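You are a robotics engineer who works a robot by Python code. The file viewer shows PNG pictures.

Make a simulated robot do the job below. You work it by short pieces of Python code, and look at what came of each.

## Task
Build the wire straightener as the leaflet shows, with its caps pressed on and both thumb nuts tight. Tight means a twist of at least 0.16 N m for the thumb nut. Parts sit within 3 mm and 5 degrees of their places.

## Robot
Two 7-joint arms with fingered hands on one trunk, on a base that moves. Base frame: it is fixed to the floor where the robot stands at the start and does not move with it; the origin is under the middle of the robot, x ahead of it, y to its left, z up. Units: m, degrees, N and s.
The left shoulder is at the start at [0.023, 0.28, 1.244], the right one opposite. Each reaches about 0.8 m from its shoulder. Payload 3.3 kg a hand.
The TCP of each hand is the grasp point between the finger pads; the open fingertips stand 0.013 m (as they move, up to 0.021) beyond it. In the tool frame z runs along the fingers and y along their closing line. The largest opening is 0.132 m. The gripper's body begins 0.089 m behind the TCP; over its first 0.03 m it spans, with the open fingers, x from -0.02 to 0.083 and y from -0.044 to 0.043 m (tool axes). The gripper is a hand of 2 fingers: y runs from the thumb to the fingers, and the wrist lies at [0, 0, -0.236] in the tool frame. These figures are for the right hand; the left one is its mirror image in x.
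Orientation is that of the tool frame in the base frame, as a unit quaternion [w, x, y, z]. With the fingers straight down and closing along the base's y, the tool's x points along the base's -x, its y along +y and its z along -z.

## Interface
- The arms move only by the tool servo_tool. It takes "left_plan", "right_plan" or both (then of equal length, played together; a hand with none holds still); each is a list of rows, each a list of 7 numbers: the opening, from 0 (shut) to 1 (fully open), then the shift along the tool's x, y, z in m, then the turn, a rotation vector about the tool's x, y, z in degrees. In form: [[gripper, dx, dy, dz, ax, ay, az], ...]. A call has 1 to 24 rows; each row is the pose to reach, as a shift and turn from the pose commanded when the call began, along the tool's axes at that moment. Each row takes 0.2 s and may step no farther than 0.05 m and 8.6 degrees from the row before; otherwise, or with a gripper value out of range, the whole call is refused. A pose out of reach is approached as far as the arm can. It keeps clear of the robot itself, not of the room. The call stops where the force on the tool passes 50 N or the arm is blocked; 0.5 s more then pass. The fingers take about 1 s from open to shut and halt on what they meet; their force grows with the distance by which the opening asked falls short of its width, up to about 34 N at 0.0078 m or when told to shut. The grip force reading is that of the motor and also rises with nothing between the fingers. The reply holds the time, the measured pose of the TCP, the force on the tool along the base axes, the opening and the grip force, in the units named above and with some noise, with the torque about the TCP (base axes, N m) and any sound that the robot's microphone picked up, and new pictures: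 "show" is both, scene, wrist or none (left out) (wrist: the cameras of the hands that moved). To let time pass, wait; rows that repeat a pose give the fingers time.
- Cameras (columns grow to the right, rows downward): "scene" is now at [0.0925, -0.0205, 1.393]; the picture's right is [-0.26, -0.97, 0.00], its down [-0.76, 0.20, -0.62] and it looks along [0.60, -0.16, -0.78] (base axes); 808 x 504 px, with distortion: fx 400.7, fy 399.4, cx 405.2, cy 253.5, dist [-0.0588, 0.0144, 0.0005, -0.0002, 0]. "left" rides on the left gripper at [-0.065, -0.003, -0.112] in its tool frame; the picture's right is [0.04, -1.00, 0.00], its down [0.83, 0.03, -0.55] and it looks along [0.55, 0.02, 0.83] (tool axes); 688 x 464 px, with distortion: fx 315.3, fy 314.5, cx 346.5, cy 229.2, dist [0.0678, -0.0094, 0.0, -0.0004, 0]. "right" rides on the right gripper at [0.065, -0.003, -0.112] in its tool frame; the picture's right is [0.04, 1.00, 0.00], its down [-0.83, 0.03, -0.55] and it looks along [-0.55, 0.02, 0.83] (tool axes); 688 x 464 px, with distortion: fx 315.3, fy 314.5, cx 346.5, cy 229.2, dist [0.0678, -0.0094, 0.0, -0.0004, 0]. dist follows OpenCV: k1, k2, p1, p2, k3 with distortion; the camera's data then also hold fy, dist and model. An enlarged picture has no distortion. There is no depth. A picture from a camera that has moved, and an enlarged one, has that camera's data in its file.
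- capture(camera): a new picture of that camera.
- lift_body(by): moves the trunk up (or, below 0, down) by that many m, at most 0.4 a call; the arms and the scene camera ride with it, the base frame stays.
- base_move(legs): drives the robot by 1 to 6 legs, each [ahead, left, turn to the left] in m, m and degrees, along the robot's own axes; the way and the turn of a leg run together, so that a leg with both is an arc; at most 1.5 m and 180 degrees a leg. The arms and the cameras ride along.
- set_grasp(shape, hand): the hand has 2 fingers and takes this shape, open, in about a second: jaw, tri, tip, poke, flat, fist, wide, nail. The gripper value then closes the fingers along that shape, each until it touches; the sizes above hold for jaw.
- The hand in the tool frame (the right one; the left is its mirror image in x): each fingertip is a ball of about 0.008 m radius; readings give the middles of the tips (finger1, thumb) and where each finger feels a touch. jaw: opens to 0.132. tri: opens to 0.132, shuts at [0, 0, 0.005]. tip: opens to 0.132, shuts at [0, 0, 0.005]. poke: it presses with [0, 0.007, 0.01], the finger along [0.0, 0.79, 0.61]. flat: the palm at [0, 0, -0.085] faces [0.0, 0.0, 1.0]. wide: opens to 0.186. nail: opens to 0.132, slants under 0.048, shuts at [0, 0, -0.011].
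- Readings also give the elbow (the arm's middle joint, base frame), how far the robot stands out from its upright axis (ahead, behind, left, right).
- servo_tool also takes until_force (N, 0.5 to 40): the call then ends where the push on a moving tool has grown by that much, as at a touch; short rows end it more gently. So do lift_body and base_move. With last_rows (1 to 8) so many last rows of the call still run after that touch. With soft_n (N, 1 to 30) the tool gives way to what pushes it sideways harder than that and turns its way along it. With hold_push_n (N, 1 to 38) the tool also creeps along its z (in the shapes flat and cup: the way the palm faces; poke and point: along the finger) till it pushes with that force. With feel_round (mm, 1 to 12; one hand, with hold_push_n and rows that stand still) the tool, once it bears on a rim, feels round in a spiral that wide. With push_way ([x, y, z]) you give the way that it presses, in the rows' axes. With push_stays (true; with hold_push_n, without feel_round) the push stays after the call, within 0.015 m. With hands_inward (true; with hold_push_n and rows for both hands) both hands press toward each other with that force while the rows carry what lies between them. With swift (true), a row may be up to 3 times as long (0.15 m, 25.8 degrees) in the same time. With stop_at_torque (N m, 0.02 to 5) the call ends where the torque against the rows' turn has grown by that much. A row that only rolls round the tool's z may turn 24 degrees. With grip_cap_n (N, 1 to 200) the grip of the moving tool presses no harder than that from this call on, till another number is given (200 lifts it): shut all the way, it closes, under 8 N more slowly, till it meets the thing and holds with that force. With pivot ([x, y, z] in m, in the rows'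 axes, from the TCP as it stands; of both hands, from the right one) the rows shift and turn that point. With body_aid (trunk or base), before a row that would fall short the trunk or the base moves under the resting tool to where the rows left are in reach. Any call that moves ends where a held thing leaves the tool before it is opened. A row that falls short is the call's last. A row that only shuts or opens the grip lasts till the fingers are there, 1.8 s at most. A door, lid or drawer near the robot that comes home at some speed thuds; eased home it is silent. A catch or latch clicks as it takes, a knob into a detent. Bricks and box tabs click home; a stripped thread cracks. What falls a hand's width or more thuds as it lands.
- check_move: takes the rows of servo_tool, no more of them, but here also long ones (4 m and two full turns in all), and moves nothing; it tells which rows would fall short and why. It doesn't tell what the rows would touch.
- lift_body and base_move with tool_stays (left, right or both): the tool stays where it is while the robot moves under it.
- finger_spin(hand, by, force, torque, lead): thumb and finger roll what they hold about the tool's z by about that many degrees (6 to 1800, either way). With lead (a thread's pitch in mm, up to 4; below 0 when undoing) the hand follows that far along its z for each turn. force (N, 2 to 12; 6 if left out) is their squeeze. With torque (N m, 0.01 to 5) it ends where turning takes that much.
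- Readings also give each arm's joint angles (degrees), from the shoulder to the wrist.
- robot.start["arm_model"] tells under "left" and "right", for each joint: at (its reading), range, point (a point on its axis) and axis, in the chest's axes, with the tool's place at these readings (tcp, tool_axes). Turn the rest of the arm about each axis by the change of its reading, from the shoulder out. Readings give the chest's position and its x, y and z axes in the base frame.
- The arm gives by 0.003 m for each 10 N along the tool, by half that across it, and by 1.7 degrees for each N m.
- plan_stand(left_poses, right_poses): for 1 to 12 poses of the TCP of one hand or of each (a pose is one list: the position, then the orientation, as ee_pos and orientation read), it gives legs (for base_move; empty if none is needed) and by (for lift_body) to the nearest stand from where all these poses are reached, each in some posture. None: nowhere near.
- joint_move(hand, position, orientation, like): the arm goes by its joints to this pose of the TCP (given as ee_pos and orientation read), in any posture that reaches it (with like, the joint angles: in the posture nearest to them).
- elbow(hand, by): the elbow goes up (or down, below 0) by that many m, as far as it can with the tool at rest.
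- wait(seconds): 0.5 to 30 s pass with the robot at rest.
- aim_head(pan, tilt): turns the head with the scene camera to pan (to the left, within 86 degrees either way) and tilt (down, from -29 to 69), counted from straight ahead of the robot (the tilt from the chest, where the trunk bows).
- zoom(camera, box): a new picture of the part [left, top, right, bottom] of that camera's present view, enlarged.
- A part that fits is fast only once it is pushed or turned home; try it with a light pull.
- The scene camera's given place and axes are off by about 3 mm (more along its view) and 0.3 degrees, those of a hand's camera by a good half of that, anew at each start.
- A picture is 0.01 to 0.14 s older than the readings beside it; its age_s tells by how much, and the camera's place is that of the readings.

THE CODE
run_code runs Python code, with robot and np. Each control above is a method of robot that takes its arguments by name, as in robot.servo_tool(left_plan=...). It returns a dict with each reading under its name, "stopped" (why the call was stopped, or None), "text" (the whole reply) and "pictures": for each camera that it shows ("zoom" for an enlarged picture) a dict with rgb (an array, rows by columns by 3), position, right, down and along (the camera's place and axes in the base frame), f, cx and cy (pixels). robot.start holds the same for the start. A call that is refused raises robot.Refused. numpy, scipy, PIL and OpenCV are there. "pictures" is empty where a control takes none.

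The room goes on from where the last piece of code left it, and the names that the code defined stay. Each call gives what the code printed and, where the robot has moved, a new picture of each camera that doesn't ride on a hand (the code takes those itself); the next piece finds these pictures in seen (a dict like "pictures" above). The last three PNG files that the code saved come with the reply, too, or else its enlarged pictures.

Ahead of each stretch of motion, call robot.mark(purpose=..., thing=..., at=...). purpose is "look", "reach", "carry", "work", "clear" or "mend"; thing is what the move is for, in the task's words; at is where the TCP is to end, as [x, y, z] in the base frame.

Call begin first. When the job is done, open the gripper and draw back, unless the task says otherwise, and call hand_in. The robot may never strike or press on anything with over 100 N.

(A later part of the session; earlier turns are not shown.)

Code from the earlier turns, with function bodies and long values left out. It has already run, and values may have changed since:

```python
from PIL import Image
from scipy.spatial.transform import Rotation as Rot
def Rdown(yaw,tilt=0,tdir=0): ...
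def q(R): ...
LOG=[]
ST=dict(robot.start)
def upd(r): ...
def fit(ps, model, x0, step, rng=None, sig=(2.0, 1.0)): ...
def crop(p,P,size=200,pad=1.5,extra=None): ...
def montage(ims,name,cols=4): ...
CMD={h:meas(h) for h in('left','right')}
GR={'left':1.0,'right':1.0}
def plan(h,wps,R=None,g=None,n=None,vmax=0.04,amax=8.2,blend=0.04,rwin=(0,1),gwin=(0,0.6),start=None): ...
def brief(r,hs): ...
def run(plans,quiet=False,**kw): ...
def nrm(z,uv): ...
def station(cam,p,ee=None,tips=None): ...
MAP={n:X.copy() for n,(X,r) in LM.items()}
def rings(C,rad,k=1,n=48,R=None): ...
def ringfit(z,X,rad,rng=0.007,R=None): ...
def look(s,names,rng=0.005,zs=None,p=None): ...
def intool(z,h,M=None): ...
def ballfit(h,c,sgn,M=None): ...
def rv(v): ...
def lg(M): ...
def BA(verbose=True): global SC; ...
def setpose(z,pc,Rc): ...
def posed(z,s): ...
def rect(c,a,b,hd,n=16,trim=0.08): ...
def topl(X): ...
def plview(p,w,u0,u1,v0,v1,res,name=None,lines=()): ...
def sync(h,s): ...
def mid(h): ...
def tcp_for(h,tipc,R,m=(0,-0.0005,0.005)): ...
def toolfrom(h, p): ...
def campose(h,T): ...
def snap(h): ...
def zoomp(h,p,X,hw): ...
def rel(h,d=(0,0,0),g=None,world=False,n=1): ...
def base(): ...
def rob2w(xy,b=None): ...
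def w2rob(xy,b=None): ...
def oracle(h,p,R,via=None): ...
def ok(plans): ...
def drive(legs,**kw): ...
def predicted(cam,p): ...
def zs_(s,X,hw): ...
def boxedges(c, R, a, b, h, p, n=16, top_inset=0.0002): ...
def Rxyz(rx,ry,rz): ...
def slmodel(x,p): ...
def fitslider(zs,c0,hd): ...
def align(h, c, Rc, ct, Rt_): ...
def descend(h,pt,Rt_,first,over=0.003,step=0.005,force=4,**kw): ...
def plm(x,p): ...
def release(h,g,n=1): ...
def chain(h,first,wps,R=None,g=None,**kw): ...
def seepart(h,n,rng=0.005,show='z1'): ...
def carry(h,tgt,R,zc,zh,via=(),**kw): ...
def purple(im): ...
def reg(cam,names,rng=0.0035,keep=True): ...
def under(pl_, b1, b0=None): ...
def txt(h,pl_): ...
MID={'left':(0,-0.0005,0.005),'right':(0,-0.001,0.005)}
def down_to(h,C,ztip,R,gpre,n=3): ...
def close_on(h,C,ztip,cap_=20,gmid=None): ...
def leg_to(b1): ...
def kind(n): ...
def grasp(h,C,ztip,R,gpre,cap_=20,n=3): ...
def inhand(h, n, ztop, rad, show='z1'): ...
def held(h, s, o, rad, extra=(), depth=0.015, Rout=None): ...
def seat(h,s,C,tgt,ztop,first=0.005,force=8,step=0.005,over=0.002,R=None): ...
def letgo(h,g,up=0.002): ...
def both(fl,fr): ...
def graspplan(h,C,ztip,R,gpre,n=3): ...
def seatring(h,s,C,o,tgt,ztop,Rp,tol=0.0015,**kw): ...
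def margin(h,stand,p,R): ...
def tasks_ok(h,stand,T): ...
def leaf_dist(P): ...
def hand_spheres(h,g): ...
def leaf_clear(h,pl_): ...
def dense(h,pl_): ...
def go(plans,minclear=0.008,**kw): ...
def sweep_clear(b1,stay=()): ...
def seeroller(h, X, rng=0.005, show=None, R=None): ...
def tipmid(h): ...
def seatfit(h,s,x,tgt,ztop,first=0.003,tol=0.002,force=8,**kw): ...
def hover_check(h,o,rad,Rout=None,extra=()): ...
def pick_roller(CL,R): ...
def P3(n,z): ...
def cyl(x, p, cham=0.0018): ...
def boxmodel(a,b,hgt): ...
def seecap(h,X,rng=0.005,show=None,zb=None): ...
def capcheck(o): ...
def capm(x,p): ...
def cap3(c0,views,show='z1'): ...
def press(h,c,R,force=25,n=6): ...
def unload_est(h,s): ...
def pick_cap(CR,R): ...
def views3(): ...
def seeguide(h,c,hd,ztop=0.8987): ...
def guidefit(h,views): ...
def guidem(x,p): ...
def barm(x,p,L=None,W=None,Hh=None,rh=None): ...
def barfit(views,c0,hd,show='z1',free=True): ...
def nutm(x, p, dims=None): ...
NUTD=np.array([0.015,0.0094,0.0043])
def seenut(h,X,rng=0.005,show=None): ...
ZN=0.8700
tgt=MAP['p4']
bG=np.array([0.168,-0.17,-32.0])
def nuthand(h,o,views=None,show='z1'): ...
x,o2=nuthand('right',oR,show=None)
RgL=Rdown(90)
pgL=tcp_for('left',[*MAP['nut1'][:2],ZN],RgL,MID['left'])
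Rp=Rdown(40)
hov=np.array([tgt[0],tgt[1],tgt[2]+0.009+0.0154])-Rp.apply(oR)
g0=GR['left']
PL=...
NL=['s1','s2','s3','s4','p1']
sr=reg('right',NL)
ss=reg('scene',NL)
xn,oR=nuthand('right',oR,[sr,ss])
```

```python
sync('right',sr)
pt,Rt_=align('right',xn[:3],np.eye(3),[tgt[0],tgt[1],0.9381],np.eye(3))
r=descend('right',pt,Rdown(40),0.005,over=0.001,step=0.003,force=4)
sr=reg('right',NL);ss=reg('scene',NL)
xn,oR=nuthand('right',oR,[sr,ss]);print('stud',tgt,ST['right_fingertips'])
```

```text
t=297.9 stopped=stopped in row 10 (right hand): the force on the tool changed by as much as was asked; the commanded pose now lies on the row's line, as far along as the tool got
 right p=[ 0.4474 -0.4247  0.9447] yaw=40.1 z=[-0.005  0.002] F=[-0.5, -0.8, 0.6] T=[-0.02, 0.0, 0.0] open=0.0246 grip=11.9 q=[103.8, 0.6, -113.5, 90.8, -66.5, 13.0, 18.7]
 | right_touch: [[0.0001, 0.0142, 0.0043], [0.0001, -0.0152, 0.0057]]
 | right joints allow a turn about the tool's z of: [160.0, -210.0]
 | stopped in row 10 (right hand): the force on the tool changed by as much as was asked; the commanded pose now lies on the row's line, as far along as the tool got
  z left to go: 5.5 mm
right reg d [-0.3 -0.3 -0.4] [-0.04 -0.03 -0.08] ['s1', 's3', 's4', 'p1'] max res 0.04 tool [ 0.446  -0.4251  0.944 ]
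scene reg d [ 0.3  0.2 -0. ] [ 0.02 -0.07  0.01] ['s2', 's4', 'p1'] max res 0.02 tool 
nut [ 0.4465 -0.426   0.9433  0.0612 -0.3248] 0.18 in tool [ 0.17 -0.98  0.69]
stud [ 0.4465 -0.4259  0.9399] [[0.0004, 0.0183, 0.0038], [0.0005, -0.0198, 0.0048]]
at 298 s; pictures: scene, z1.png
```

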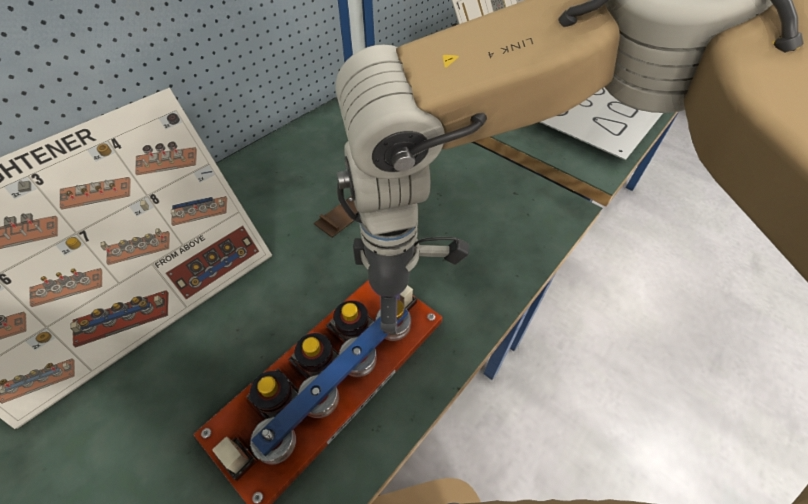

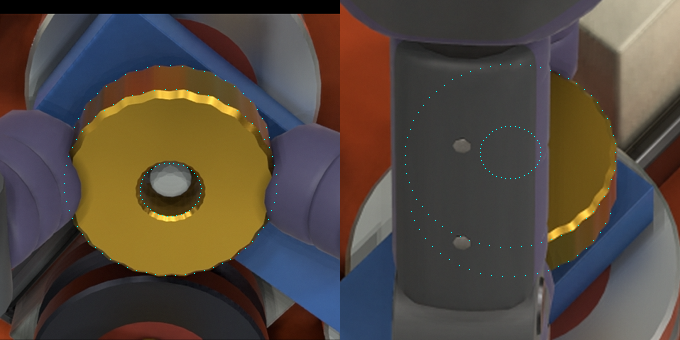

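```python
robot.mark(purpose='work',thing='thumb nut',at=[float(tgt[0]),float(tgt[1]),0.939])
r=upd(robot.finger_spin(hand='right',by=360,force=8,torque=0.22,lead=1.5));brief(r,['right']);print(ST['right_fingertips'],[k for k in r if k not in robot.start])
sr=reg('right',NL);ss=reg('scene',NL)
xn,oR=nuthand('right',oR,[sr,ss])
```

```text
t=325.7 stopped=None
 right p=[ 0.4461 -0.4247  0.9432] yaw=40.0 z=[-0.003  0.003] F=[0.4, -1.2, 0.1] T=[0.0, 0.0, 0.0] open=0.0324 grip=0.1 q=[99.1, 2.3, -106.7, 89.2, -73.6, 8.8, 15.5]
 | fingers rolled: 360.0
 | strokes: 4
[[0.0003, 0.025, 0.006], [0.0004, -0.0265, 0.0051]] ['left_mean force', 'right_mean force', 'fingers rolled', 'strokes']
right reg d [ 0.  -0.5 -0.3] [0.01 0.01 0.  ] ['s1', 's3', 's4', 'p1'] max res 0.03 tool [ 0.4461 -0.4257  0.9425]
scene reg d [ 0.2  0.2 -0. ] [ 0.01 -0.07  0.  ] ['s2', 's4', 'p1'] max res 0.02 tool 
nut [ 0.4464 -0.426   0.9422 -0.2114 -0.647 ] 0.19 in tool [-0.06 -0.45  0.35]
at 326 s; pictures: scene, z1.png
```

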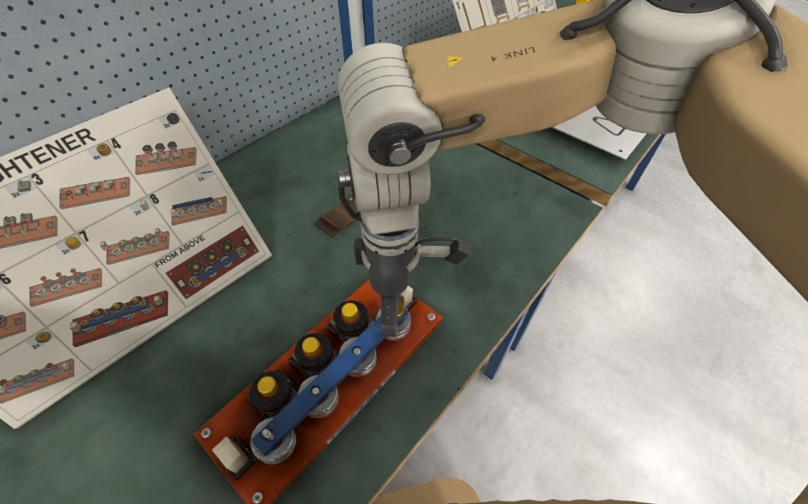

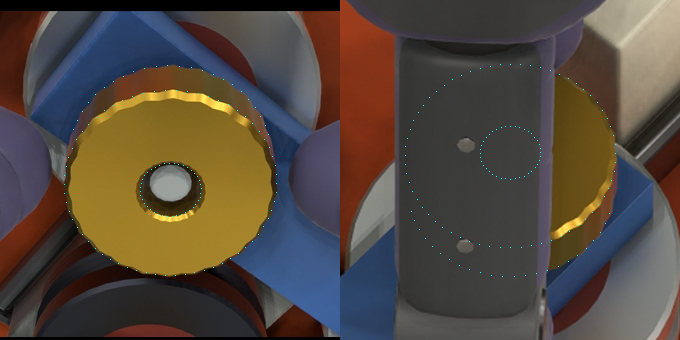

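```python
r=upd(robot.finger_spin(hand='right',by=1620,force=10,torque=0.24,lead=1.25));brief(r,['right']);print(ST['right_fingertips'])
sr=reg('right',NL);ss=reg('scene',NL)
xn,oR=nuthand('right',oR,[sr,ss])
```

```text
t=385.6 stopped=None
 right p=[ 0.4469 -0.4263  0.9379] yaw=-100.0 z=[-0.005  0.003] F=[0.6, -0.8, 0.5] T=[0.0, 0.0, 0.02] open=0.0329 grip=0.1 q=[90.7, 3.1, -95.1, 85.3, -85.0, 0.7, 150.8]
 | fingers rolled: 1040.0
 | strokes: 7
[[-0.0007, 0.0252, 0.0045], [-0.0002, -0.0256, 0.0051]]
right reg d [ 0.1 -0.2  0.3] [-0.02 -0.01 -0.01] ['s3', 's4'] max res 0.01 tool [ 0.4471 -0.4265  0.938 ]
scene reg d [0.2 0.1 0. ] [ 0.01 -0.07  0.  ] ['s2', 's4', 'p1'] max res 0.02 tool 
nut [ 0.4465 -0.4261  0.9382 -0.0859 -0.6933] 0.24 in tool [ 0.23 -0.63 -0.17]
at 386 s; pictures: scene, z1.png
```

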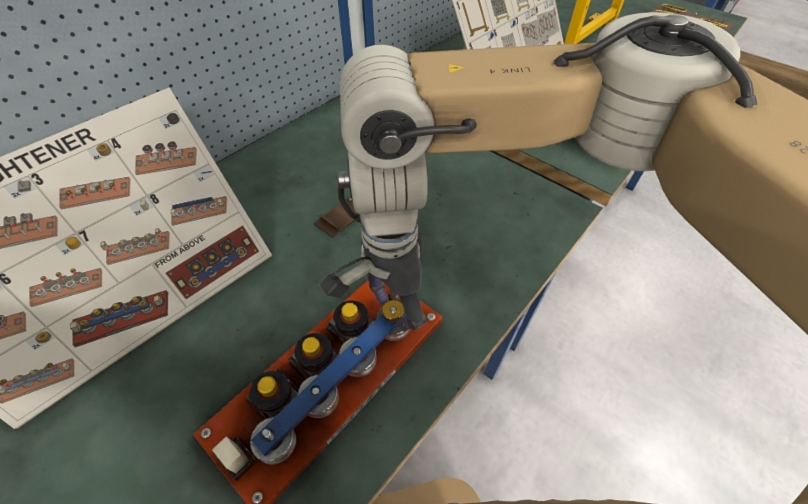

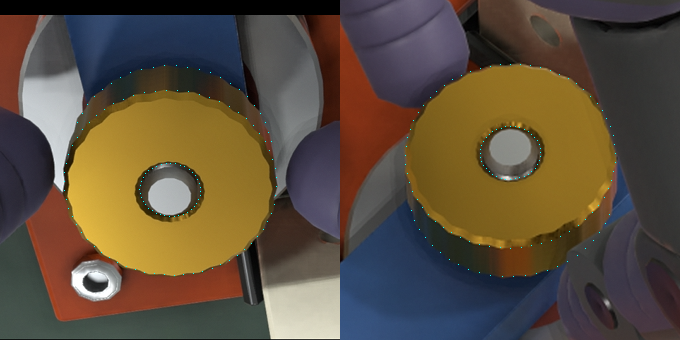

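```python
print(r['text']);print({k:v for k,v in r.items() if k not in robot.start})
```

```text
clock: 385.6
left_ee_pos: [0.8032, 0.1266, 0.9027]
left_orientation: [-0.001, 0.707, -0.707, 0.001]
left_wrist_force: [-0.4, 0.0, -0.1]
left_mean force: [0.02, 0.1, 0.07]
left_ft_torque: [-0.01, -0.02, -0.01]
left_opening: 0.042
left_grasp_force: 0.0
left_shape: tip
left_fingertips: [[-0.0006, 0.0293, 0.0056], [0.0004, -0.0305, 0.006]]
left_joint angles: [98.5, 56.9, -126.5, 56.8, -66.2, 19.4, -55.8]
left_elbow: [0.6073, 0.1617, 1.2764]
right_ee_pos: [0.4469, -0.4263, 0.9379]
right_orientation: [-0.003, 0.766, 0.643, -0.001]
right_wrist_force: [0.6, -0.8, 0.5]
right_mean force: [-0.32, 0.09, -0.47]
right_ft_torque: [0.0, 0.0, 0.02]
right_opening: 0.0329
right_grasp_force: 0.1
right_shape: tip
right_fingertips: [[-0.0007, 0.0252, 0.0045], [-0.0002, -0.0256, 0.0051]]
right_joint angles: [90.7, 3.1, -95.1, 85.3, -85.0, 0.7, 150.8]
right_elbow: [0.2979, -0.5617, 1.2648]
trunk travel left (down, up): [-0.548, 0.213]
robot x, y, heading: [0.1676, -0.1665, -31.3]
stands out: [0.454, 0.306, 0.667, 0.336]
chest position: [0.1739, -0.1691, 1.2663]
chest axes: [[0.8539, -0.5202, -0.0148], [0.5203, 0.854, -0.0022], [0.0138, -0.0058, 0.9999]]
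head pan, tilt: [-14.9, 51.3]
fingers rolled: 1040.0
strokes: 7
{'left_mean force': [0.02, 0.1, 0.07], 'right_mean force': [-0.32, 0.09, -0.47], 'fingers rolled': 1040.0, 'strokes': 7}
at 386 s; pictures: none, as the robot has not moved
```

```python
r=upd(robot.finger_spin(hand='right',by=300,force=10,torque=0.24,lead=1.25));brief(r,['right']);print({k:v for k,v in r.items() if k not in robot.start})
sr=reg('right',NL);ss=reg('scene',NL)
xn,oR=nuthand('right',oR,[sr,ss])
```

```text
t=436.1 stopped=the grip shut on nothing
 right p=[ 0.461  -0.4404  0.9381] yaw=-29.8 z=[ 0.016 -0.   ] F=[5.5, -2.3, -0.3] T=[-0.02, -0.02, -0.02] open=0.0071 grip=9.9 q=[91.9, 3.9, -96.9, 82.7, -82.6, 1.2, 77.2]
 | right_touch: [[0.0039, 0.0074, 0.0038], [0.0039, 0.0007, 0.0021]]
 | fingers rolled: 271.0
 | strokes: 5
 | stopped: the grip shut on nothing
{'left_mean force': [0.12, 0.1, -0.04], 'right_mean force': [3.51, -1.63, -0.06], 'right_touch': [[0.0039, 0.0074, 0.0038], [0.0039, 0.0007, 0.0021]], 'fingers rolled': 271.0, 'strokes': 5}
right reg d [ 0.6 -0.  -0. ] [-0.   -0.01  0.03] ['s3', 's4'] max res 0.01 tool [ 0.461  -0.4402  0.938 ]
scene reg d [ 0.3  0.1 -0. ] [ 0.02 -0.06  0.02] ['s2', 's3', 's4', 'p1'] max res 0.06 tool 
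nut [ 0.4572 -0.44    0.9375 11.594   4.0833] 0.09 in tool [ 3.43 -1.66  0.45]
at 436 s; pictures: scene, z1.png
```

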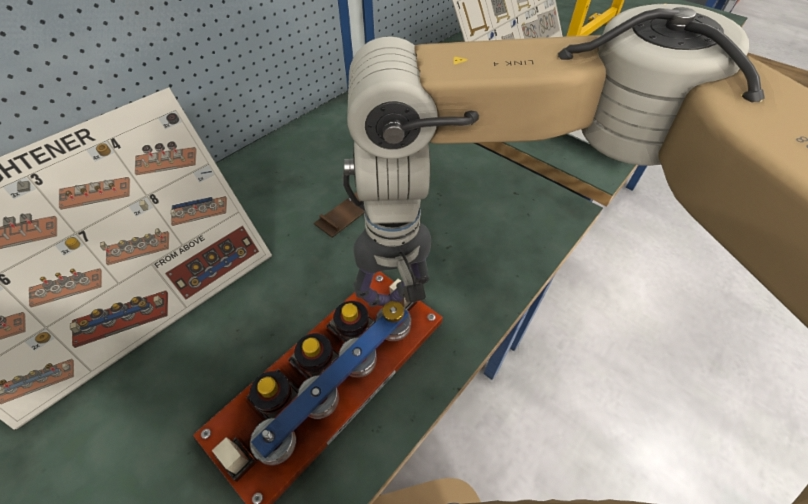

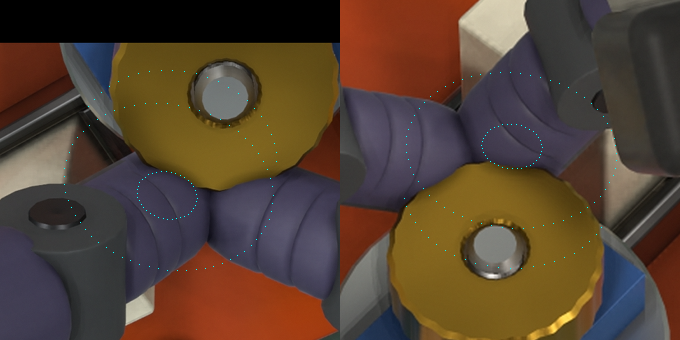

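```python
print(MAP)
print(LOG[-1]['text'])
print(LOG[-2]['text'])
sr=reg('scene',NL)
print(sr.keys())
p4=np.array([0.4465,-0.4259,0.938])
z1=zs_(sr,p4-[0,0,0.015],0.07)
Image.fromarray(z1['rgb']).save('a1.png')
pr,T=snap('right')
Image.fromarray(pr['rgb']).save('a2.png')
print(T[0],T[1].as_euler('xyz',degrees=True))
```

```text
{'s1': array([ 0.4055, -0.1575,  0.8795]), 's2': array([ 0.5145, -0.1522,  0.8795]), 's3': array([ 0.5302, -0.476 ,  0.8795]), 's4': array([ 0.4212, -0.4813,  0.8794]), 'p1': array([ 0.4361, -0.21  ,  0.9399]), 'p2': array([ 0.4396, -0.282 ,  0.9231]), 'p3': array([ 0.4431, -0.354 ,  0.923 ]), 'p4': array([ 0.4465, -0.4259,  0.9399]), 'slA': array([0.5242, 0.1244, 0.9055]), 'slB': array([ 0.6223, -0.0029,  0.9054]), 'slC': array([ 0.8869, -0.4633,  0.9054]), 'sp1': array([0.5046, 0.0356, 0.8747]), 'sp2': array([ 0.5064, -0.0213,  0.8747]), 'sp3': array([ 0.6201, -0.3379,  0.8747]), 'sp4': array([ 0.7597, -0.5844,  0.8747]), 'nut1': array([0.8074, 0.1232, 0.8741]), 'nut2': array([ 0.8839, -0.5395,  0.8741]), 'cap1': array([ 0.6679, -0.4008,  0.8742]), 'cap2': array([ 0.6064, -0.4962,  0.8742]), 'cap3': array([ 0.3992, -0.5659,  0.8739]), 'bl1': array([0.6811, 0.3275, 0.8791]), 'bl2': array([0.8256, 0.2452, 0.8791]), 'bl3': array([ 0.4914, -0.6411,  0.8791]), 'si1': array([0.494 , 0.264 , 0.8791]), 'si2': array([0.375 , 0.0578, 0.8791]), 'si3': array([ 0.6343, -0.2201,  0.8791]), 'si4': array([0.6563, 0.1102, 0.8791]), 'g1': array([ 0.492 , -0.086 ,  0.8885]), 'g2': array([ 0.352 , -0.2825,  0.8885]), 'k2': array([ 0.4914, -0.3161,  0.9233]), 'k1': array([ 0.4882, -0.2433,  0.9233]), 'k3': array([ 0.4943, -0.3875,  0.9233])}
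clock: 436.1
left_ee_pos: [0.8035, 0.1265, 0.9027]
left_orientation: [0.0, 0.707, -0.707, 0.0]
left_wrist_force: [0.7, 0.6, 0.0]
left_mean force: [0.12, 0.1, -0.04]
left_ft_torque: [-0.01, -0.01, -0.02]
left_opening: 0.042
left_grasp_force: 0.0
left_shape: tip
left_fingertips: [[-0.0006, 0.0293, 0.0056], [0.0004, -0.0305, 0.006]]
left_joint angles: [98.6, 57.1, -126.4, 57.2, -66.3, 19.2, -55.8]
left_elbow: [0.6028, 0.1619, 1.275]
right_ee_pos: [0.461, -0.4404, 0.9381]
right_orientation: [0.008, 0.257, 0.966, 0.002]
right_wrist_force: [5.5, -2.3, -0.3]
right_mean force: [3.51, -1.63, -0.06]
right_ft_torque: [-0.02, -0.02, -0.02]
right_opening: 0.0071
right_grasp_force: 9.9
right_shape: tip
right_fingertips: [[-0.0003, 0.0108, 0.003], [0.0005, -0.0017, 0.0024]]
right_touch: [[0.0039, 0.0074, 0.0038], [0.0039, 0.0007, 0.0021]]
right_joint angles: [91.9, 3.9, -96.9, 82.7, -82.6, 1.2, 77.2]
right_elbow: [0.2934, -0.5641, 1.2692]
trunk travel left (down, up): [-0.548, 0.213]
robot x, y, heading: [0.1676, -0.1665, -31.4]
stands out: [0.455, 0.306, 0.667, 0.337]
chest position: [0.1748, -0.1705, 1.2665]
chest axes: [[0.8539, -0.5202, -0.0158], [0.5203, 0.854, -0.0022], [0.0146, -0.0064, 0.9999]]
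head pan, tilt: [-14.9, 51.3]
fingers rolled: 271.0
strokes: 5
stopped: the grip shut on nothing
clock: 385.6
left_ee_pos: [0.8032, 0.1266, 0.9027]
left_orientation: [-0.001, 0.707, -0.707, 0.001]
left_wrist_force: [-0.4, 0.0, -0.1]
left_mean force: [0.02, 0.1, 0.07]
left_ft_torque: [-0.01, -0.02, -0.01]
left_opening: 0.042
left_grasp_force: 0.0
left_shape: tip
left_fingertips: [[-0.0006, 0.0293, 0.0056], [0.0004, -0.0305, 0.006]]
left_joint angles: [98.5, 56.9, -126.5, 56.8, -66.2, 19.4, -55.8]
left_elbow: [0.6073, 0.1617, 1.2764]
right_ee_pos: [0.4469, -0.4263, 0.9379]
right_orientation: [-0.003, 0.766, 0.643, -0.001]
right_wrist_force: [0.6, -0.8, 0.5]
right_mean force: [-0.32, 0.09, -0.47]
right_ft_torque: [0.0, 0.0, 0.02]
right_opening: 0.0329
right_grasp_force: 0.1
right_shape: tip
right_fingertips: [[-0.0007, 0.0252, 0.0045], [-0.0002, -0.0256, 0.0051]]
right_joint angles: [90.7, 3.1, -95.1, 85.3, -85.0, 0.7, 150.8]
right_elbow: [0.2979, -0.5617, 1.2648]
trunk travel left (down, up): [-0.548, 0.213]
robot x, y, heading: [0.1676, -0.1665, -31.3]
stands out: [0.454, 0.306, 0.667, 0.336]
chest position: [0.1739, -0.1691, 1.2663]
chest axes: [[0.8539, -0.5202, -0.0148], [0.5203, 0.854, -0.0022], [0.0138, -0.0058, 0.9999]]
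head pan, tilt: [-14.9, 51.3]
fingers rolled: 1040.0
strokes: 7
scene reg d [ 0.3  0.1 -0. ] [ 0.02 -0.06  0.02] ['s2', 's3', 's4', 'p1'] max res 0.06 tool 
dict_keys(['cam', 'pos', 'R', 'ee', 'obs', 'pic', 'zs', 'cam_pose', 'pp', 'ims'])
[ 0.4603 -0.4402  0.938 ] [179.5558   0.8369 150.2435]
at 436 s; pictures: a1.png, a2.png
```

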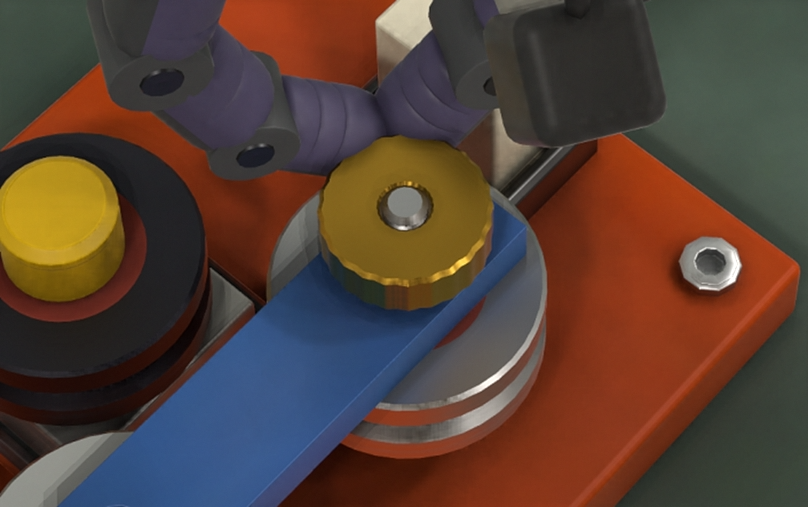

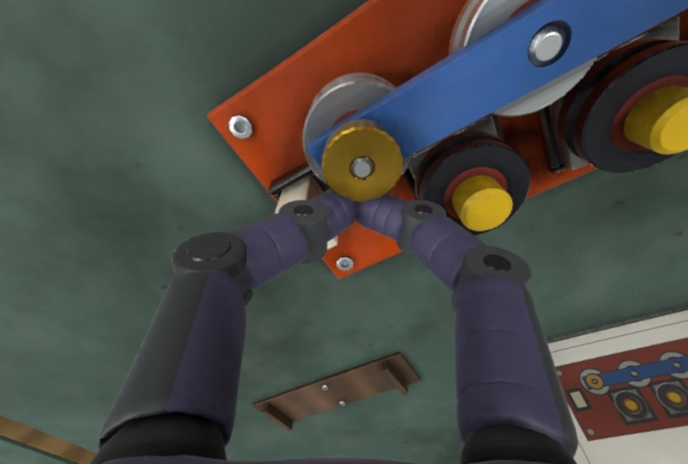

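```python
print(NUTD)
ss=sr
sh=reg('right',['s1','s2','s3','s4','p1','p2','p3'])
c0=np.array([0.4465,-0.4259,0.938])
zz=[zs_(v,c0-[0,0,.004],0.035) for v in (sh,ss)]
for dz in(-0.002,0,0.002):
    x,sc=fit(zz,nutm,np.r_[c0+[0,0,dz],0,0],[3e-4,3e-4,5e-4,1,1],sig=(4.,2.,1.));print(x,sc)
montage([crop(p,nutm(x,p)[0],340,1.6) for p in zz],'z1',2)
```

```text
[0.015  0.0094 0.0043]
right reg d [ 0.6 -0.1 -0.2] [ 0.   -0.03  0.03] ['s3', 's4', 'p3'] max res 0.05 tool [ 0.461  -0.4403  0.9378]
[ 0.4466 -0.426   0.9379  0.806   0.473 ] 0.22647772846275321
[ 0.4466 -0.426   0.9379  0.3338  0.8367] 0.22673186721913408
[ 0.4466 -0.426   0.9379  0.3333  0.8845] 0.22672566694370336
at 436 s; pictures: z1.png
```

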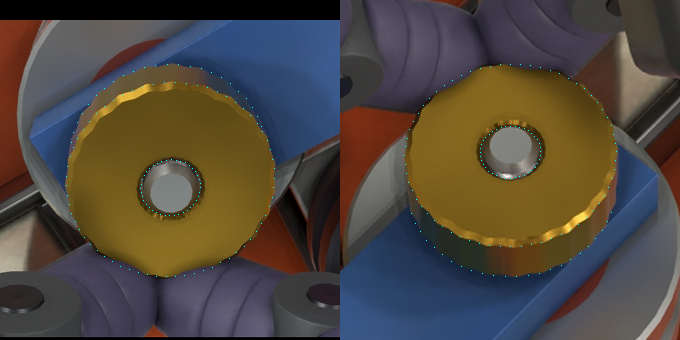

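```python
sync('right',sh);GR['right']=0.0
print(MID)
P4=np.array([0.4465,-0.4259])
R_=Rdown(-15)
pg=tcp_for('right',[P4[0],P4[1],0.9335],R_,MID['right']);print(pg)
p0,R0=CMD['right']
robot.mark(purpose='mend',thing='right thumb nut',at=pg.tolist())
away=-R0.apply([1,0,0])*0.001
pl_=[(0.31,p0+away,R0)]
GR['right']=0.31
pl_+=plan('right',[pg],R_,0.31,n=4,start=(p0+away,R0))
print(txt('right',pl_))
r=go({'right':pl_})
sh=reg('right',['s1','s2','s3','s4','p1','p2','p3'])
C,o=seenut('right',[P4[0],P4[1],0.9379],0.003,'z1')
```

```text
{'left': (0, -0.0005, 0.005), 'right': (0, -0.001, 0.005)}
[ 0.4468 -0.4249  0.9385]
every row is in reach
t=438.9 stopped=None
 right p=[ 0.4455 -0.4234  0.94  ] yaw=-14.6 z=[0.001 0.004] F=[0.6, 0.0, -0.2] T=[0.01, 0.01, 0.0] open=0.0404 grip=0.1 q=[92.4, 3.3, -97.4, 87.4, -82.5, 2.0, 67.3]
 | right joints allow a turn about the tool's z of: [100.0, -260.0]
right reg d [-0.2 -0.9 -0.7] [-0.05 -0.03 -0.01] ['s3', 's4', 'p3'] max res 0.02 tool [ 0.4451 -0.4241  0.939 ]
nut seen [ 0.4471 -0.4251  0.9379] scale 1.009 score 0.25 in tool [-2.35 -1.49  1.76]
at 439 s; pictures: scene, z1.png
```

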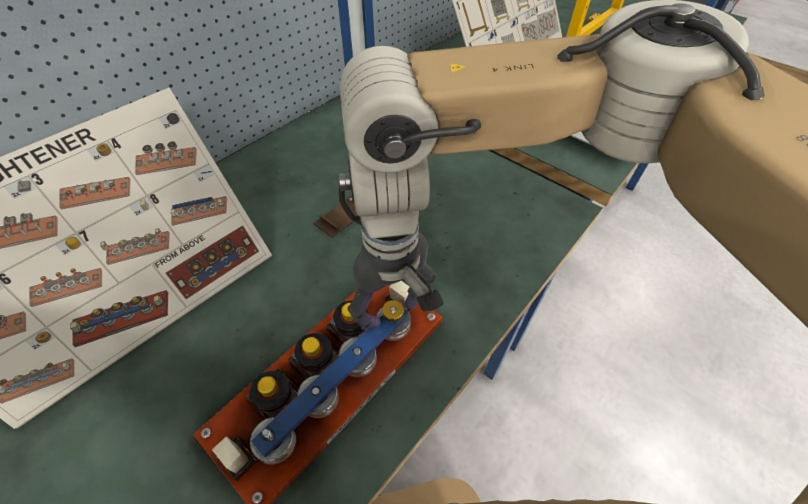

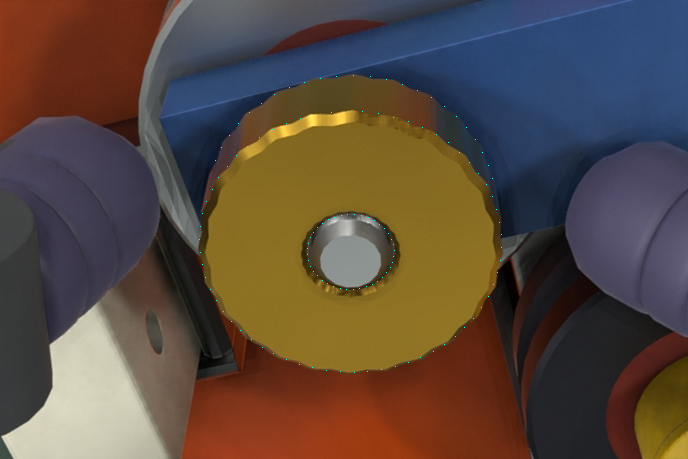

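```python
print(ST['right_fingertips'])
p0,R0=CMD['right']
pg=p0+R0.apply([-0.0020,-0.0008,0.0005])
robot.mark(purpose='reach',thing='right thumb nut',at=pg.tolist())
r=go({'right':[(0.28,pg,R0),(0.0,pg,R0)]},grip_cap_n=14)
print(r['text'])
```

```text
[[0.0008, 0.0295, 0.005], [-0.0005, -0.0297, 0.0047]]
t=440.4 stopped=None
 right p=[ 0.446  -0.4254  0.9382] yaw=-14.7 z=[-0.002  0.002] F=[-0.4, -0.8, 0.1] T=[0.0, 0.0, -0.02] open=0.0255 grip=14.1 q=[92.3, 3.2, -97.6, 86.5, -82.3, 2.1, 66.7]
 | right_touch: [[-0.0004, 0.0139, 0.0052], [0.0002, -0.0149, 0.0041]]
 | right joints allow a turn about the tool's z of: [100.0, -260.0]
clock: 440.4
left_ee_pos: [0.8032, 0.1265, 0.9027]
left_orientation: [0.0, 0.707, -0.707, 0.0]
left_wrist_force: [0.2, -0.2, -0.4]
left_ft_torque: [0.01, 0.04, 0.01]
left_opening: 0.042
left_grasp_force: 0.1
left_shape: tip
left_fingertips: [[-0.0006, 0.0293, 0.0056], [0.0004, -0.0305, 0.006]]
left_joint angles: [98.5, 56.9, -126.5, 56.8, -66.2, 19.4, -55.9]
left_elbow: [0.6073, 0.1645, 1.2709]
right_ee_pos: [0.446, -0.4254, 0.9382]
right_orientation: [-0.001, 0.128, 0.992, 0.001]
right_wrist_force: [-0.4, -0.8, 0.1]
right_ft_torque: [0.0, 0.0, -0.02]
right_opening: 0.0255
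right_grasp_force: 14.1
right_shape: tip
right_fingertips: [[0.0003, 0.0205, 0.0048], [-0.0009, -0.0203, 0.0043]]
right_touch: [[-0.0004, 0.0139, 0.0052], [0.0002, -0.0149, 0.0041]]
right_joint angles: [92.3, 3.2, -97.6, 86.5, -82.3, 2.1, 66.7]
right_elbow: [0.2989, -0.5623, 1.2726]
right joints allow a turn about the tool's z of: [100.0, -260.0]
trunk travel left (down, up): [-0.548, 0.213]
robot x, y, heading: [0.1676, -0.1665, -31.4]
stands out: [0.455, 0.306, 0.667, 0.336]
chest position: [0.1747, -0.1703, 1.2669]
chest axes: [[0.8539, -0.5202, -0.0149], [0.5203, 0.854, -0.002], [0.0138, -0.006, 0.9999]]
head pan, tilt: [-14.9, 51.3]
at 440 s; pictures: scene
```

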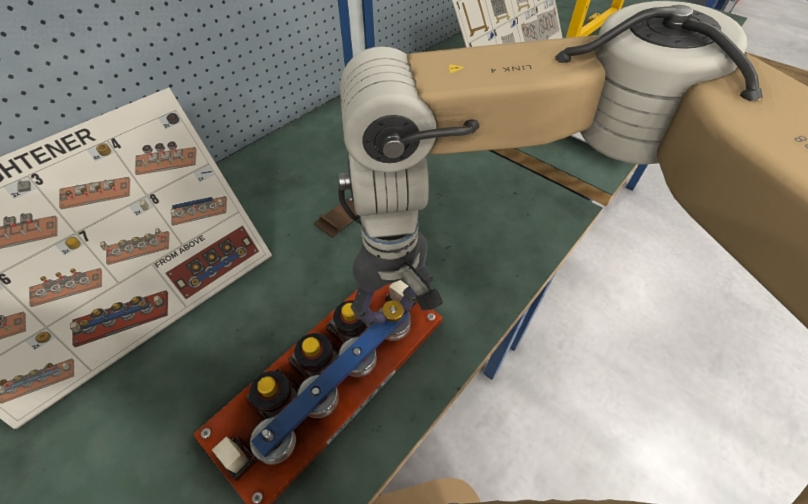

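```python
def twist(h,step,n,tq=None,ctr=(0,0,0),**kw):
    p0,R0=CMD[h];c=np.array(ctr,float);pl_=[]
    for i in range(n):
        Ri=R0*Rot.from_rotvec([0,0,np.radians(step*(i+1))]);pl_.append((GR[h],p0+R0.apply(c)-Ri.apply(c),Ri))
    if tq: kw['stop_at_torque']=tq
    return run({h:pl_},**kw)
pb,_=snap('right');zb=zoomp('right',pb,np.r_[P4,0.934],0.035)
robot.mark(purpose='work',thing='right thumb nut',at=CMD['right'][0].tolist())
r=twist('right',2.5,24,0.22)
print(r['text'])
pa,_=snap('right');za=zoomp('right',pa,np.r_[P4,0.934],0.035)
Image.fromarray(np.hstack([zb['rgb'],za['rgb']])).save('z1.png')
```

```text
t=441.9 stopped=stopped in row 4 (right hand): the torque grew by the amount asked; the commanded pose is now the measured one
 right p=[ 0.446  -0.4257  0.9381] yaw=-22.0 z=[-0.006  0.001] F=[0.2, 0.8, 0.2] T=[0.05, 0.01, 0.18] open=0.0255 grip=14.2 q=[91.7, 3.2, -96.7, 85.8, -83.3, 1.6, 73.4]
 | right_touch: [[-0.0008, 0.0148, 0.0059], [0.0008, -0.0145, 0.0043]]
 | right joints allow a turn about the tool's z of: [100.0, -270.0]
 | stopped in row 4 (right hand): the torque grew by the amount asked; the commanded pose is now the measured one
clock: 441.9
left_ee_pos: [0.8033, 0.1268, 0.9026]
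left_orientation: [0.0, 0.708, -0.706, 0.0]
left_wrist_force: [-0.2, -0.4, 0.1]
left_ft_torque: [0.04, -0.01, 0.01]
left_opening: 0.042
left_grasp_force: 0.1
left_shape: tip
left_fingertips: [[-0.0006, 0.0293, 0.0056], [0.0004, -0.0305, 0.006]]
left_joint angles: [98.5, 56.9, -126.5, 56.8, -66.2, 19.4, -55.9]
left_elbow: [0.6073, 0.1645, 1.2709]
right_ee_pos: [0.446, -0.4257, 0.9381]
right_orientation: [-0.003, 0.191, 0.982, 0.0]
right_wrist_force: [0.2, 0.8, 0.2]
right_ft_torque: [0.05, 0.01, 0.18]
right_opening: 0.0255
right_grasp_force: 14.2
right_shape: tip
right_fingertips: [[0.0003, 0.0205, 0.0048], [-0.0009, -0.0203, 0.0043]]
right_touch: [[-0.0008, 0.0148, 0.0059], [0.0008, -0.0145, 0.0043]]
right_joint angles: [91.7, 3.2, -96.7, 85.8, -83.3, 1.6, 73.4]
right_elbow: [0.2944, -0.5632, 1.2698]
right joints allow a turn about the tool's z of: [100.0, -270.0]
trunk travel left (down, up): [-0.548, 0.213]
robot x, y, heading: [0.1676, -0.1665, -31.3]
stands out: [0.454, 0.306, 0.667, 0.336]
chest position: [0.1748, -0.17, 1.2669]
chest axes: [[0.8539, -0.5202, -0.0149], [0.5202, 0.854, -0.0023], [0.0139, -0.0058, 0.9999]]
head pan, tilt: [-14.9, 51.3]
stopped in row 4 (right hand): the torque grew by the amount asked; the commanded pose is now the measured one
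at 442 s; pictures: scene, z1.png
```

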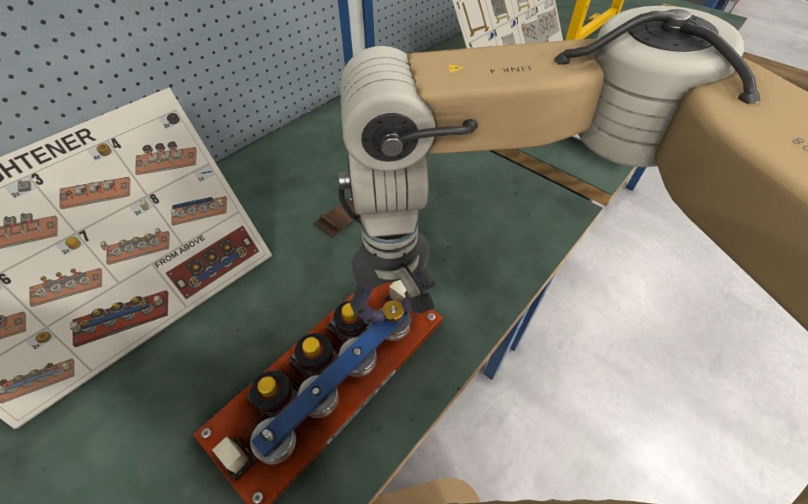

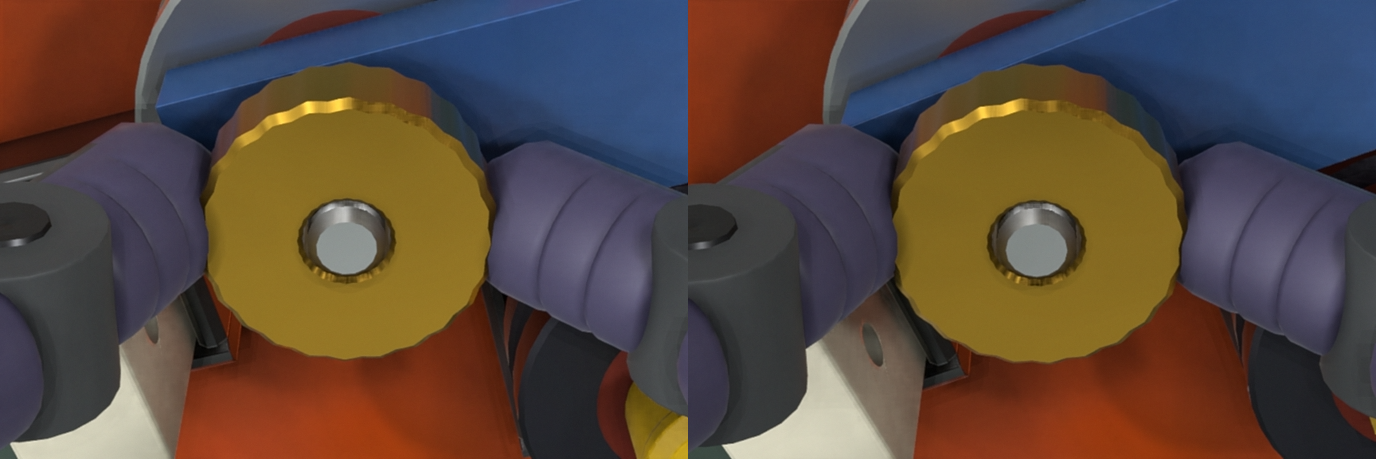

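```python
r_=robot.capture(camera='right');print([k for k in r_.keys()]);print(r_['text'][:600])
```

```text
['stopped', 'text', 'taken', 'pictures']
taken
at 442 s; pictures: none, as the robot has not moved
```

```python
r=twist('right',1.2,10,0.08)
print(r['text'][-300:])
```

```text
t=445.0 stopped=None
 right p=[ 0.4479 -0.4277  0.9381] yaw=-34.1 z=[-0.001  0.002] F=[5.2, -2.3, -0.3] T=[-0.02, -0.05, 0.16] open=0.0257 grip=14.0 q=[90.7, 3.4, -95.1, 85.5, -84.7, 0.4, 85.0]
 | right_touch: [[0.0011, 0.0152, 0.0051], [0.0023, -0.0149, 0.0039]]
 | right joints allow a turn about the tool's z of: [80.0, -280.0]
]
trunk travel left (down, up): [-0.548, 0.213]
robot x, y, heading: [0.1676, -0.1665, -31.3]
stands out: [0.455, 0.306, 0.667, 0.337]
chest position: [0.1756, -0.1706, 1.2663]
chest axes: [[0.8539, -0.5202, -0.0157], [0.5202, 0.854, -0.0021], [0.0145, -0.0064, 0.9999]]
head pan, tilt: [-14.9, 51.3]
at 445 s; pictures: scene
```

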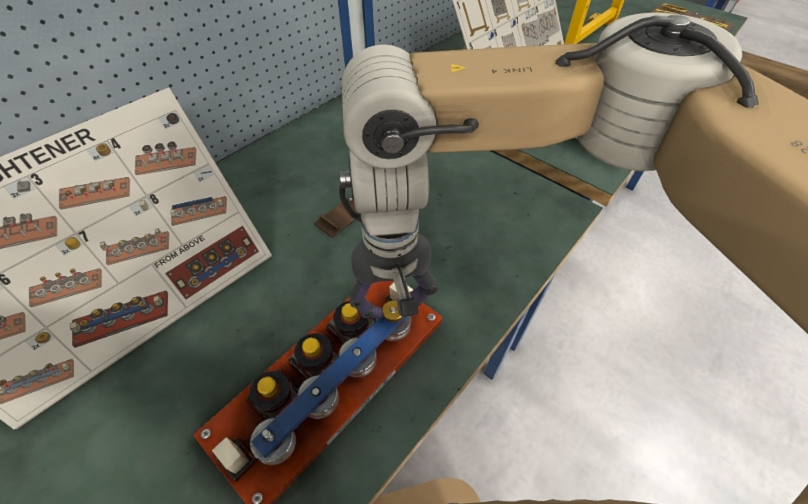

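```python
p0,R0=CMD['right'];print('cmd',p0)
robot.mark(purpose='mend',thing='right thumb nut',at=p0.tolist())
r=run({'right':[(0.27,p0,R0),(0.27,p0,R0)]})
sh=reg('right',['s1','s2','s3','s4','p1','p2','p3'])
C,o=seenut('right',[P4[0],P4[1],0.9379],0.003,'z1')
print(ST['right_fingertips'])
```

```text
cmd [ 0.446  -0.4257  0.9381]
t=447.2 stopped=None
 right p=[ 0.4481 -0.4282  0.938 ] yaw=-34.2 z=[-0.004  0.001] F=[-0.3, 0.6, -0.9] T=[-0.02, -0.02, -0.01] open=0.0364 grip=0.1 q=[90.7, 3.3, -95.2, 84.8, -84.7, 0.6, 84.5]
 | right joints allow a turn about the tool's z of: [80.0, -280.0]
right reg d [ 0.6  0.2 -0.5] [ 0.02 -0.04 -0.05] ['s3', 's4', 'p3'] max res 0.03 tool [ 0.4486 -0.4275  0.9373]
nut seen [ 0.4463 -0.4263  0.9379] scale 1.011 score 0.23 in tool [ 2.16  0.12 -0.09]
[[0.0, 0.0257, 0.0045], [0.0, -0.026, 0.0039]]
at 447 s; pictures: scene, z1.png
```

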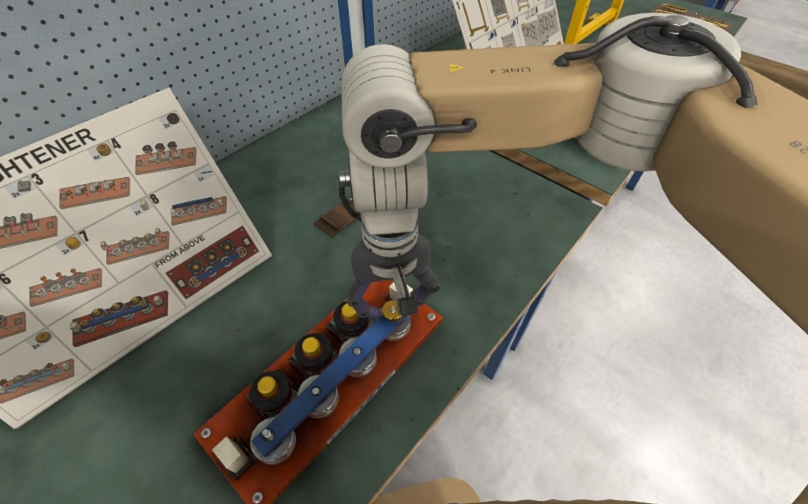

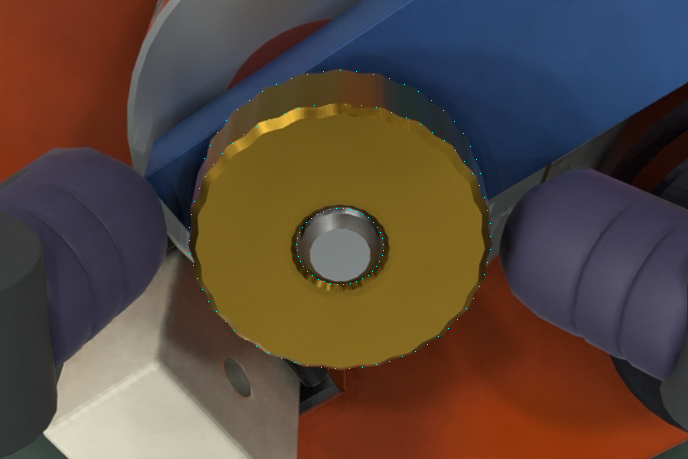

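```python
p0,R0=CMD['right']
r=run({'right':[(0.27,p0+R0.apply([0.0020,0,-0.0005]),R0)]})
C,o=seenut('right',[P4[0],P4[1],0.9379],0.003)
```

```text
t=447.7 stopped=None
 right p=[ 0.4455 -0.4251  0.938 ] yaw=-34.1 z=[-0.001  0.002] F=[-1.2, -0.1, -0.3] T=[-0.03, -0.02, -0.01] open=0.0367 grip=0.1 q=[90.6, 3.4, -94.9, 86.2, -85.0, 0.3, 85.7]
 | right joints allow a turn about the tool's z of: [80.0, -280.0]
nut seen [ 0.4464 -0.4252  0.9379] scale 1.000 score 0.24 in tool [-1.21 -0.2  -0.29]
at 448 s; pictures: scene, 2722_zoom.png
```

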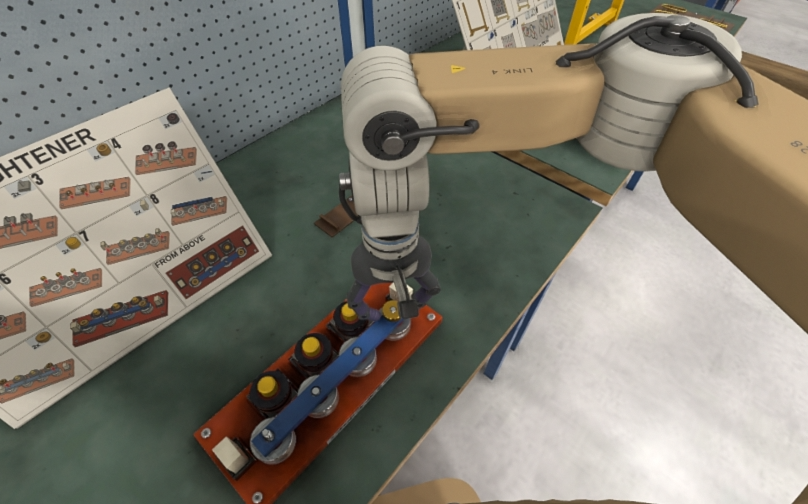

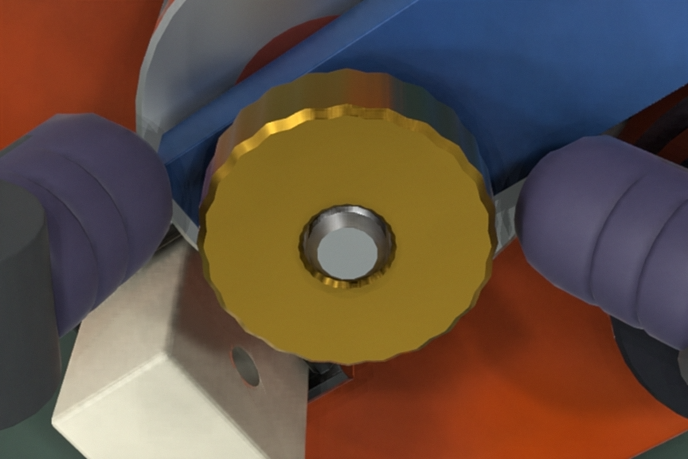

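```python
p0,R0=CMD['right'];pg=p0+R0.apply([-0.0011,0,0])
robot.mark(purpose='work',thing='right thumb nut',at=pg.tolist())
r=run({'right':[(0.25,pg,R0),(0.0,pg,R0)]},grip_cap_n=28)
C,o=seenut('right',[P4[0],P4[1],0.9379],0.003)
pb,_=snap('right');zb=zoomp('right',pb,np.r_[P4,0.934],0.035)
if abs(o[0])<0.0012 and np.linalg.norm(ST['right_wrist_force'])<4:
    r=twist('right',2.0,20,0.25)
pa,_=snap('right');za=zoomp('right',pa,np.r_[P4,0.934],0.035)
Image.fromarray(np.hstack([zb['rgb'],za['rgb']])).save('z1.png')
```

```text
t=449.0 stopped=None
 right p=[ 0.4444 -0.4233  0.9392] yaw=-34.2 z=[-0.005  0.004] F=[-3.3, 2.2, -0.2] T=[0.02, 0.0, 0.04] open=0.0273 grip=27.9 q=[90.5, 3.3, -94.9, 85.9, -84.9, 0.5, 85.4]
 | right_touch: [[-0.0005, 0.0149, 0.0036], [-0.0003, -0.0142, 0.0031]]
 | right joints allow a turn about the tool's z of: [80.0, -280.0]
nut seen [ 0.447  -0.4256  0.9379] scale 1.014 score 0.21 in tool [-3.18 -0.46  0.51]
at 449 s; pictures: scene, z1.png
```

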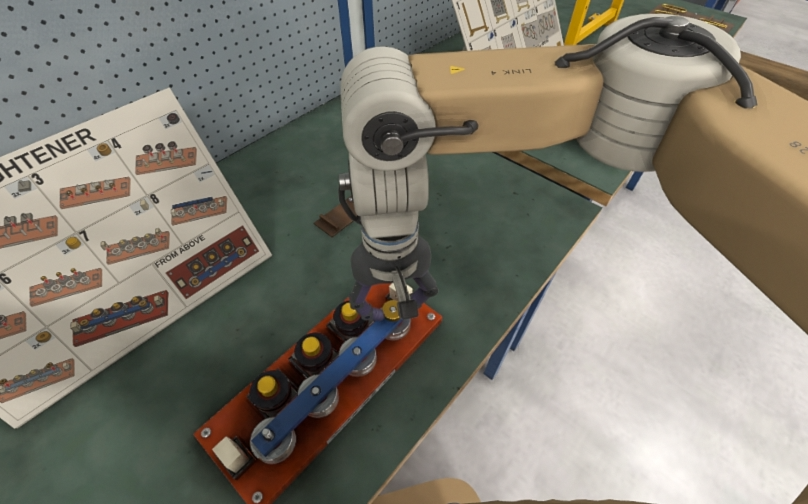

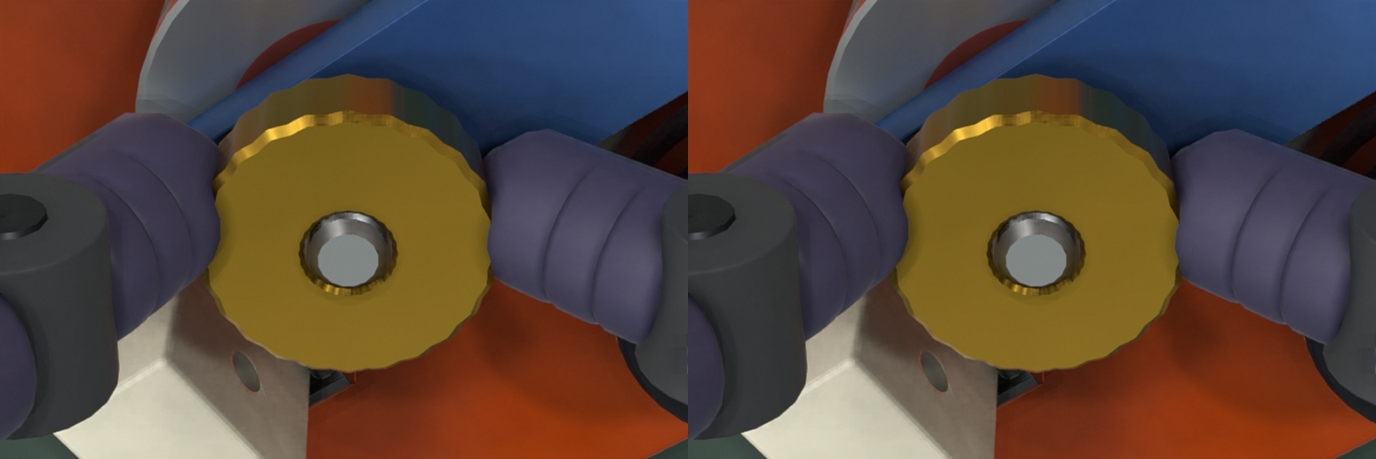

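```python
p0,R0=CMD['right'];pg=p0+R0.apply([-0.002,0,0]);c=np.array([-0.001,-0.0004,0])
pl_=[(0.0,pg,R0)]
for i in range(14):
    Ri=R0*Rot.from_rotvec([0,0,np.radians(1.5*(i+1))]);pl_.append((0.0,pg+R0.apply(c)-Ri.apply(c),Ri))
r=run({'right':pl_},stop_at_torque=0.24)
C,o=seenut('right',[P4[0],P4[1],0.9379],0.003)
pa,_=snap('right');za=zoomp('right',pa,np.r_[P4,0.934],0.035)
Image.fromarray(np.hstack([zb['rgb'],za['rgb']])).save('z1.png')
```

```text
t=453.6 stopped=stopped in row 14 (right hand): the torque grew by the amount asked; the commanded pose is now the measured one
 right p=[ 0.4479 -0.4254  0.9373] yaw=-51.7 z=[-0.008  0.002] F=[-2.0, -1.8, 0.1] T=[0.01, 0.0, 0.22] open=0.0274 grip=27.5 q=[90.8, 2.9, -95.4, 84.7, -84.7, 1.0, 102.0]
 | right_touch: [[0.0006, 0.0144, 0.0042], [0.0001, -0.015, 0.0028]]
 | right joints allow a turn about the tool's z of: [70.0, -300.0]
 | stopped in row 14 (right hand): the torque grew by the amount asked; the commanded pose is now the measured one
nut seen [ 0.4465 -0.4253  0.9379] scale 0.997 score 0.21 in tool [ 0.96 -0.82 -0.3 ]
at 454 s; pictures: scene, z1.png
```

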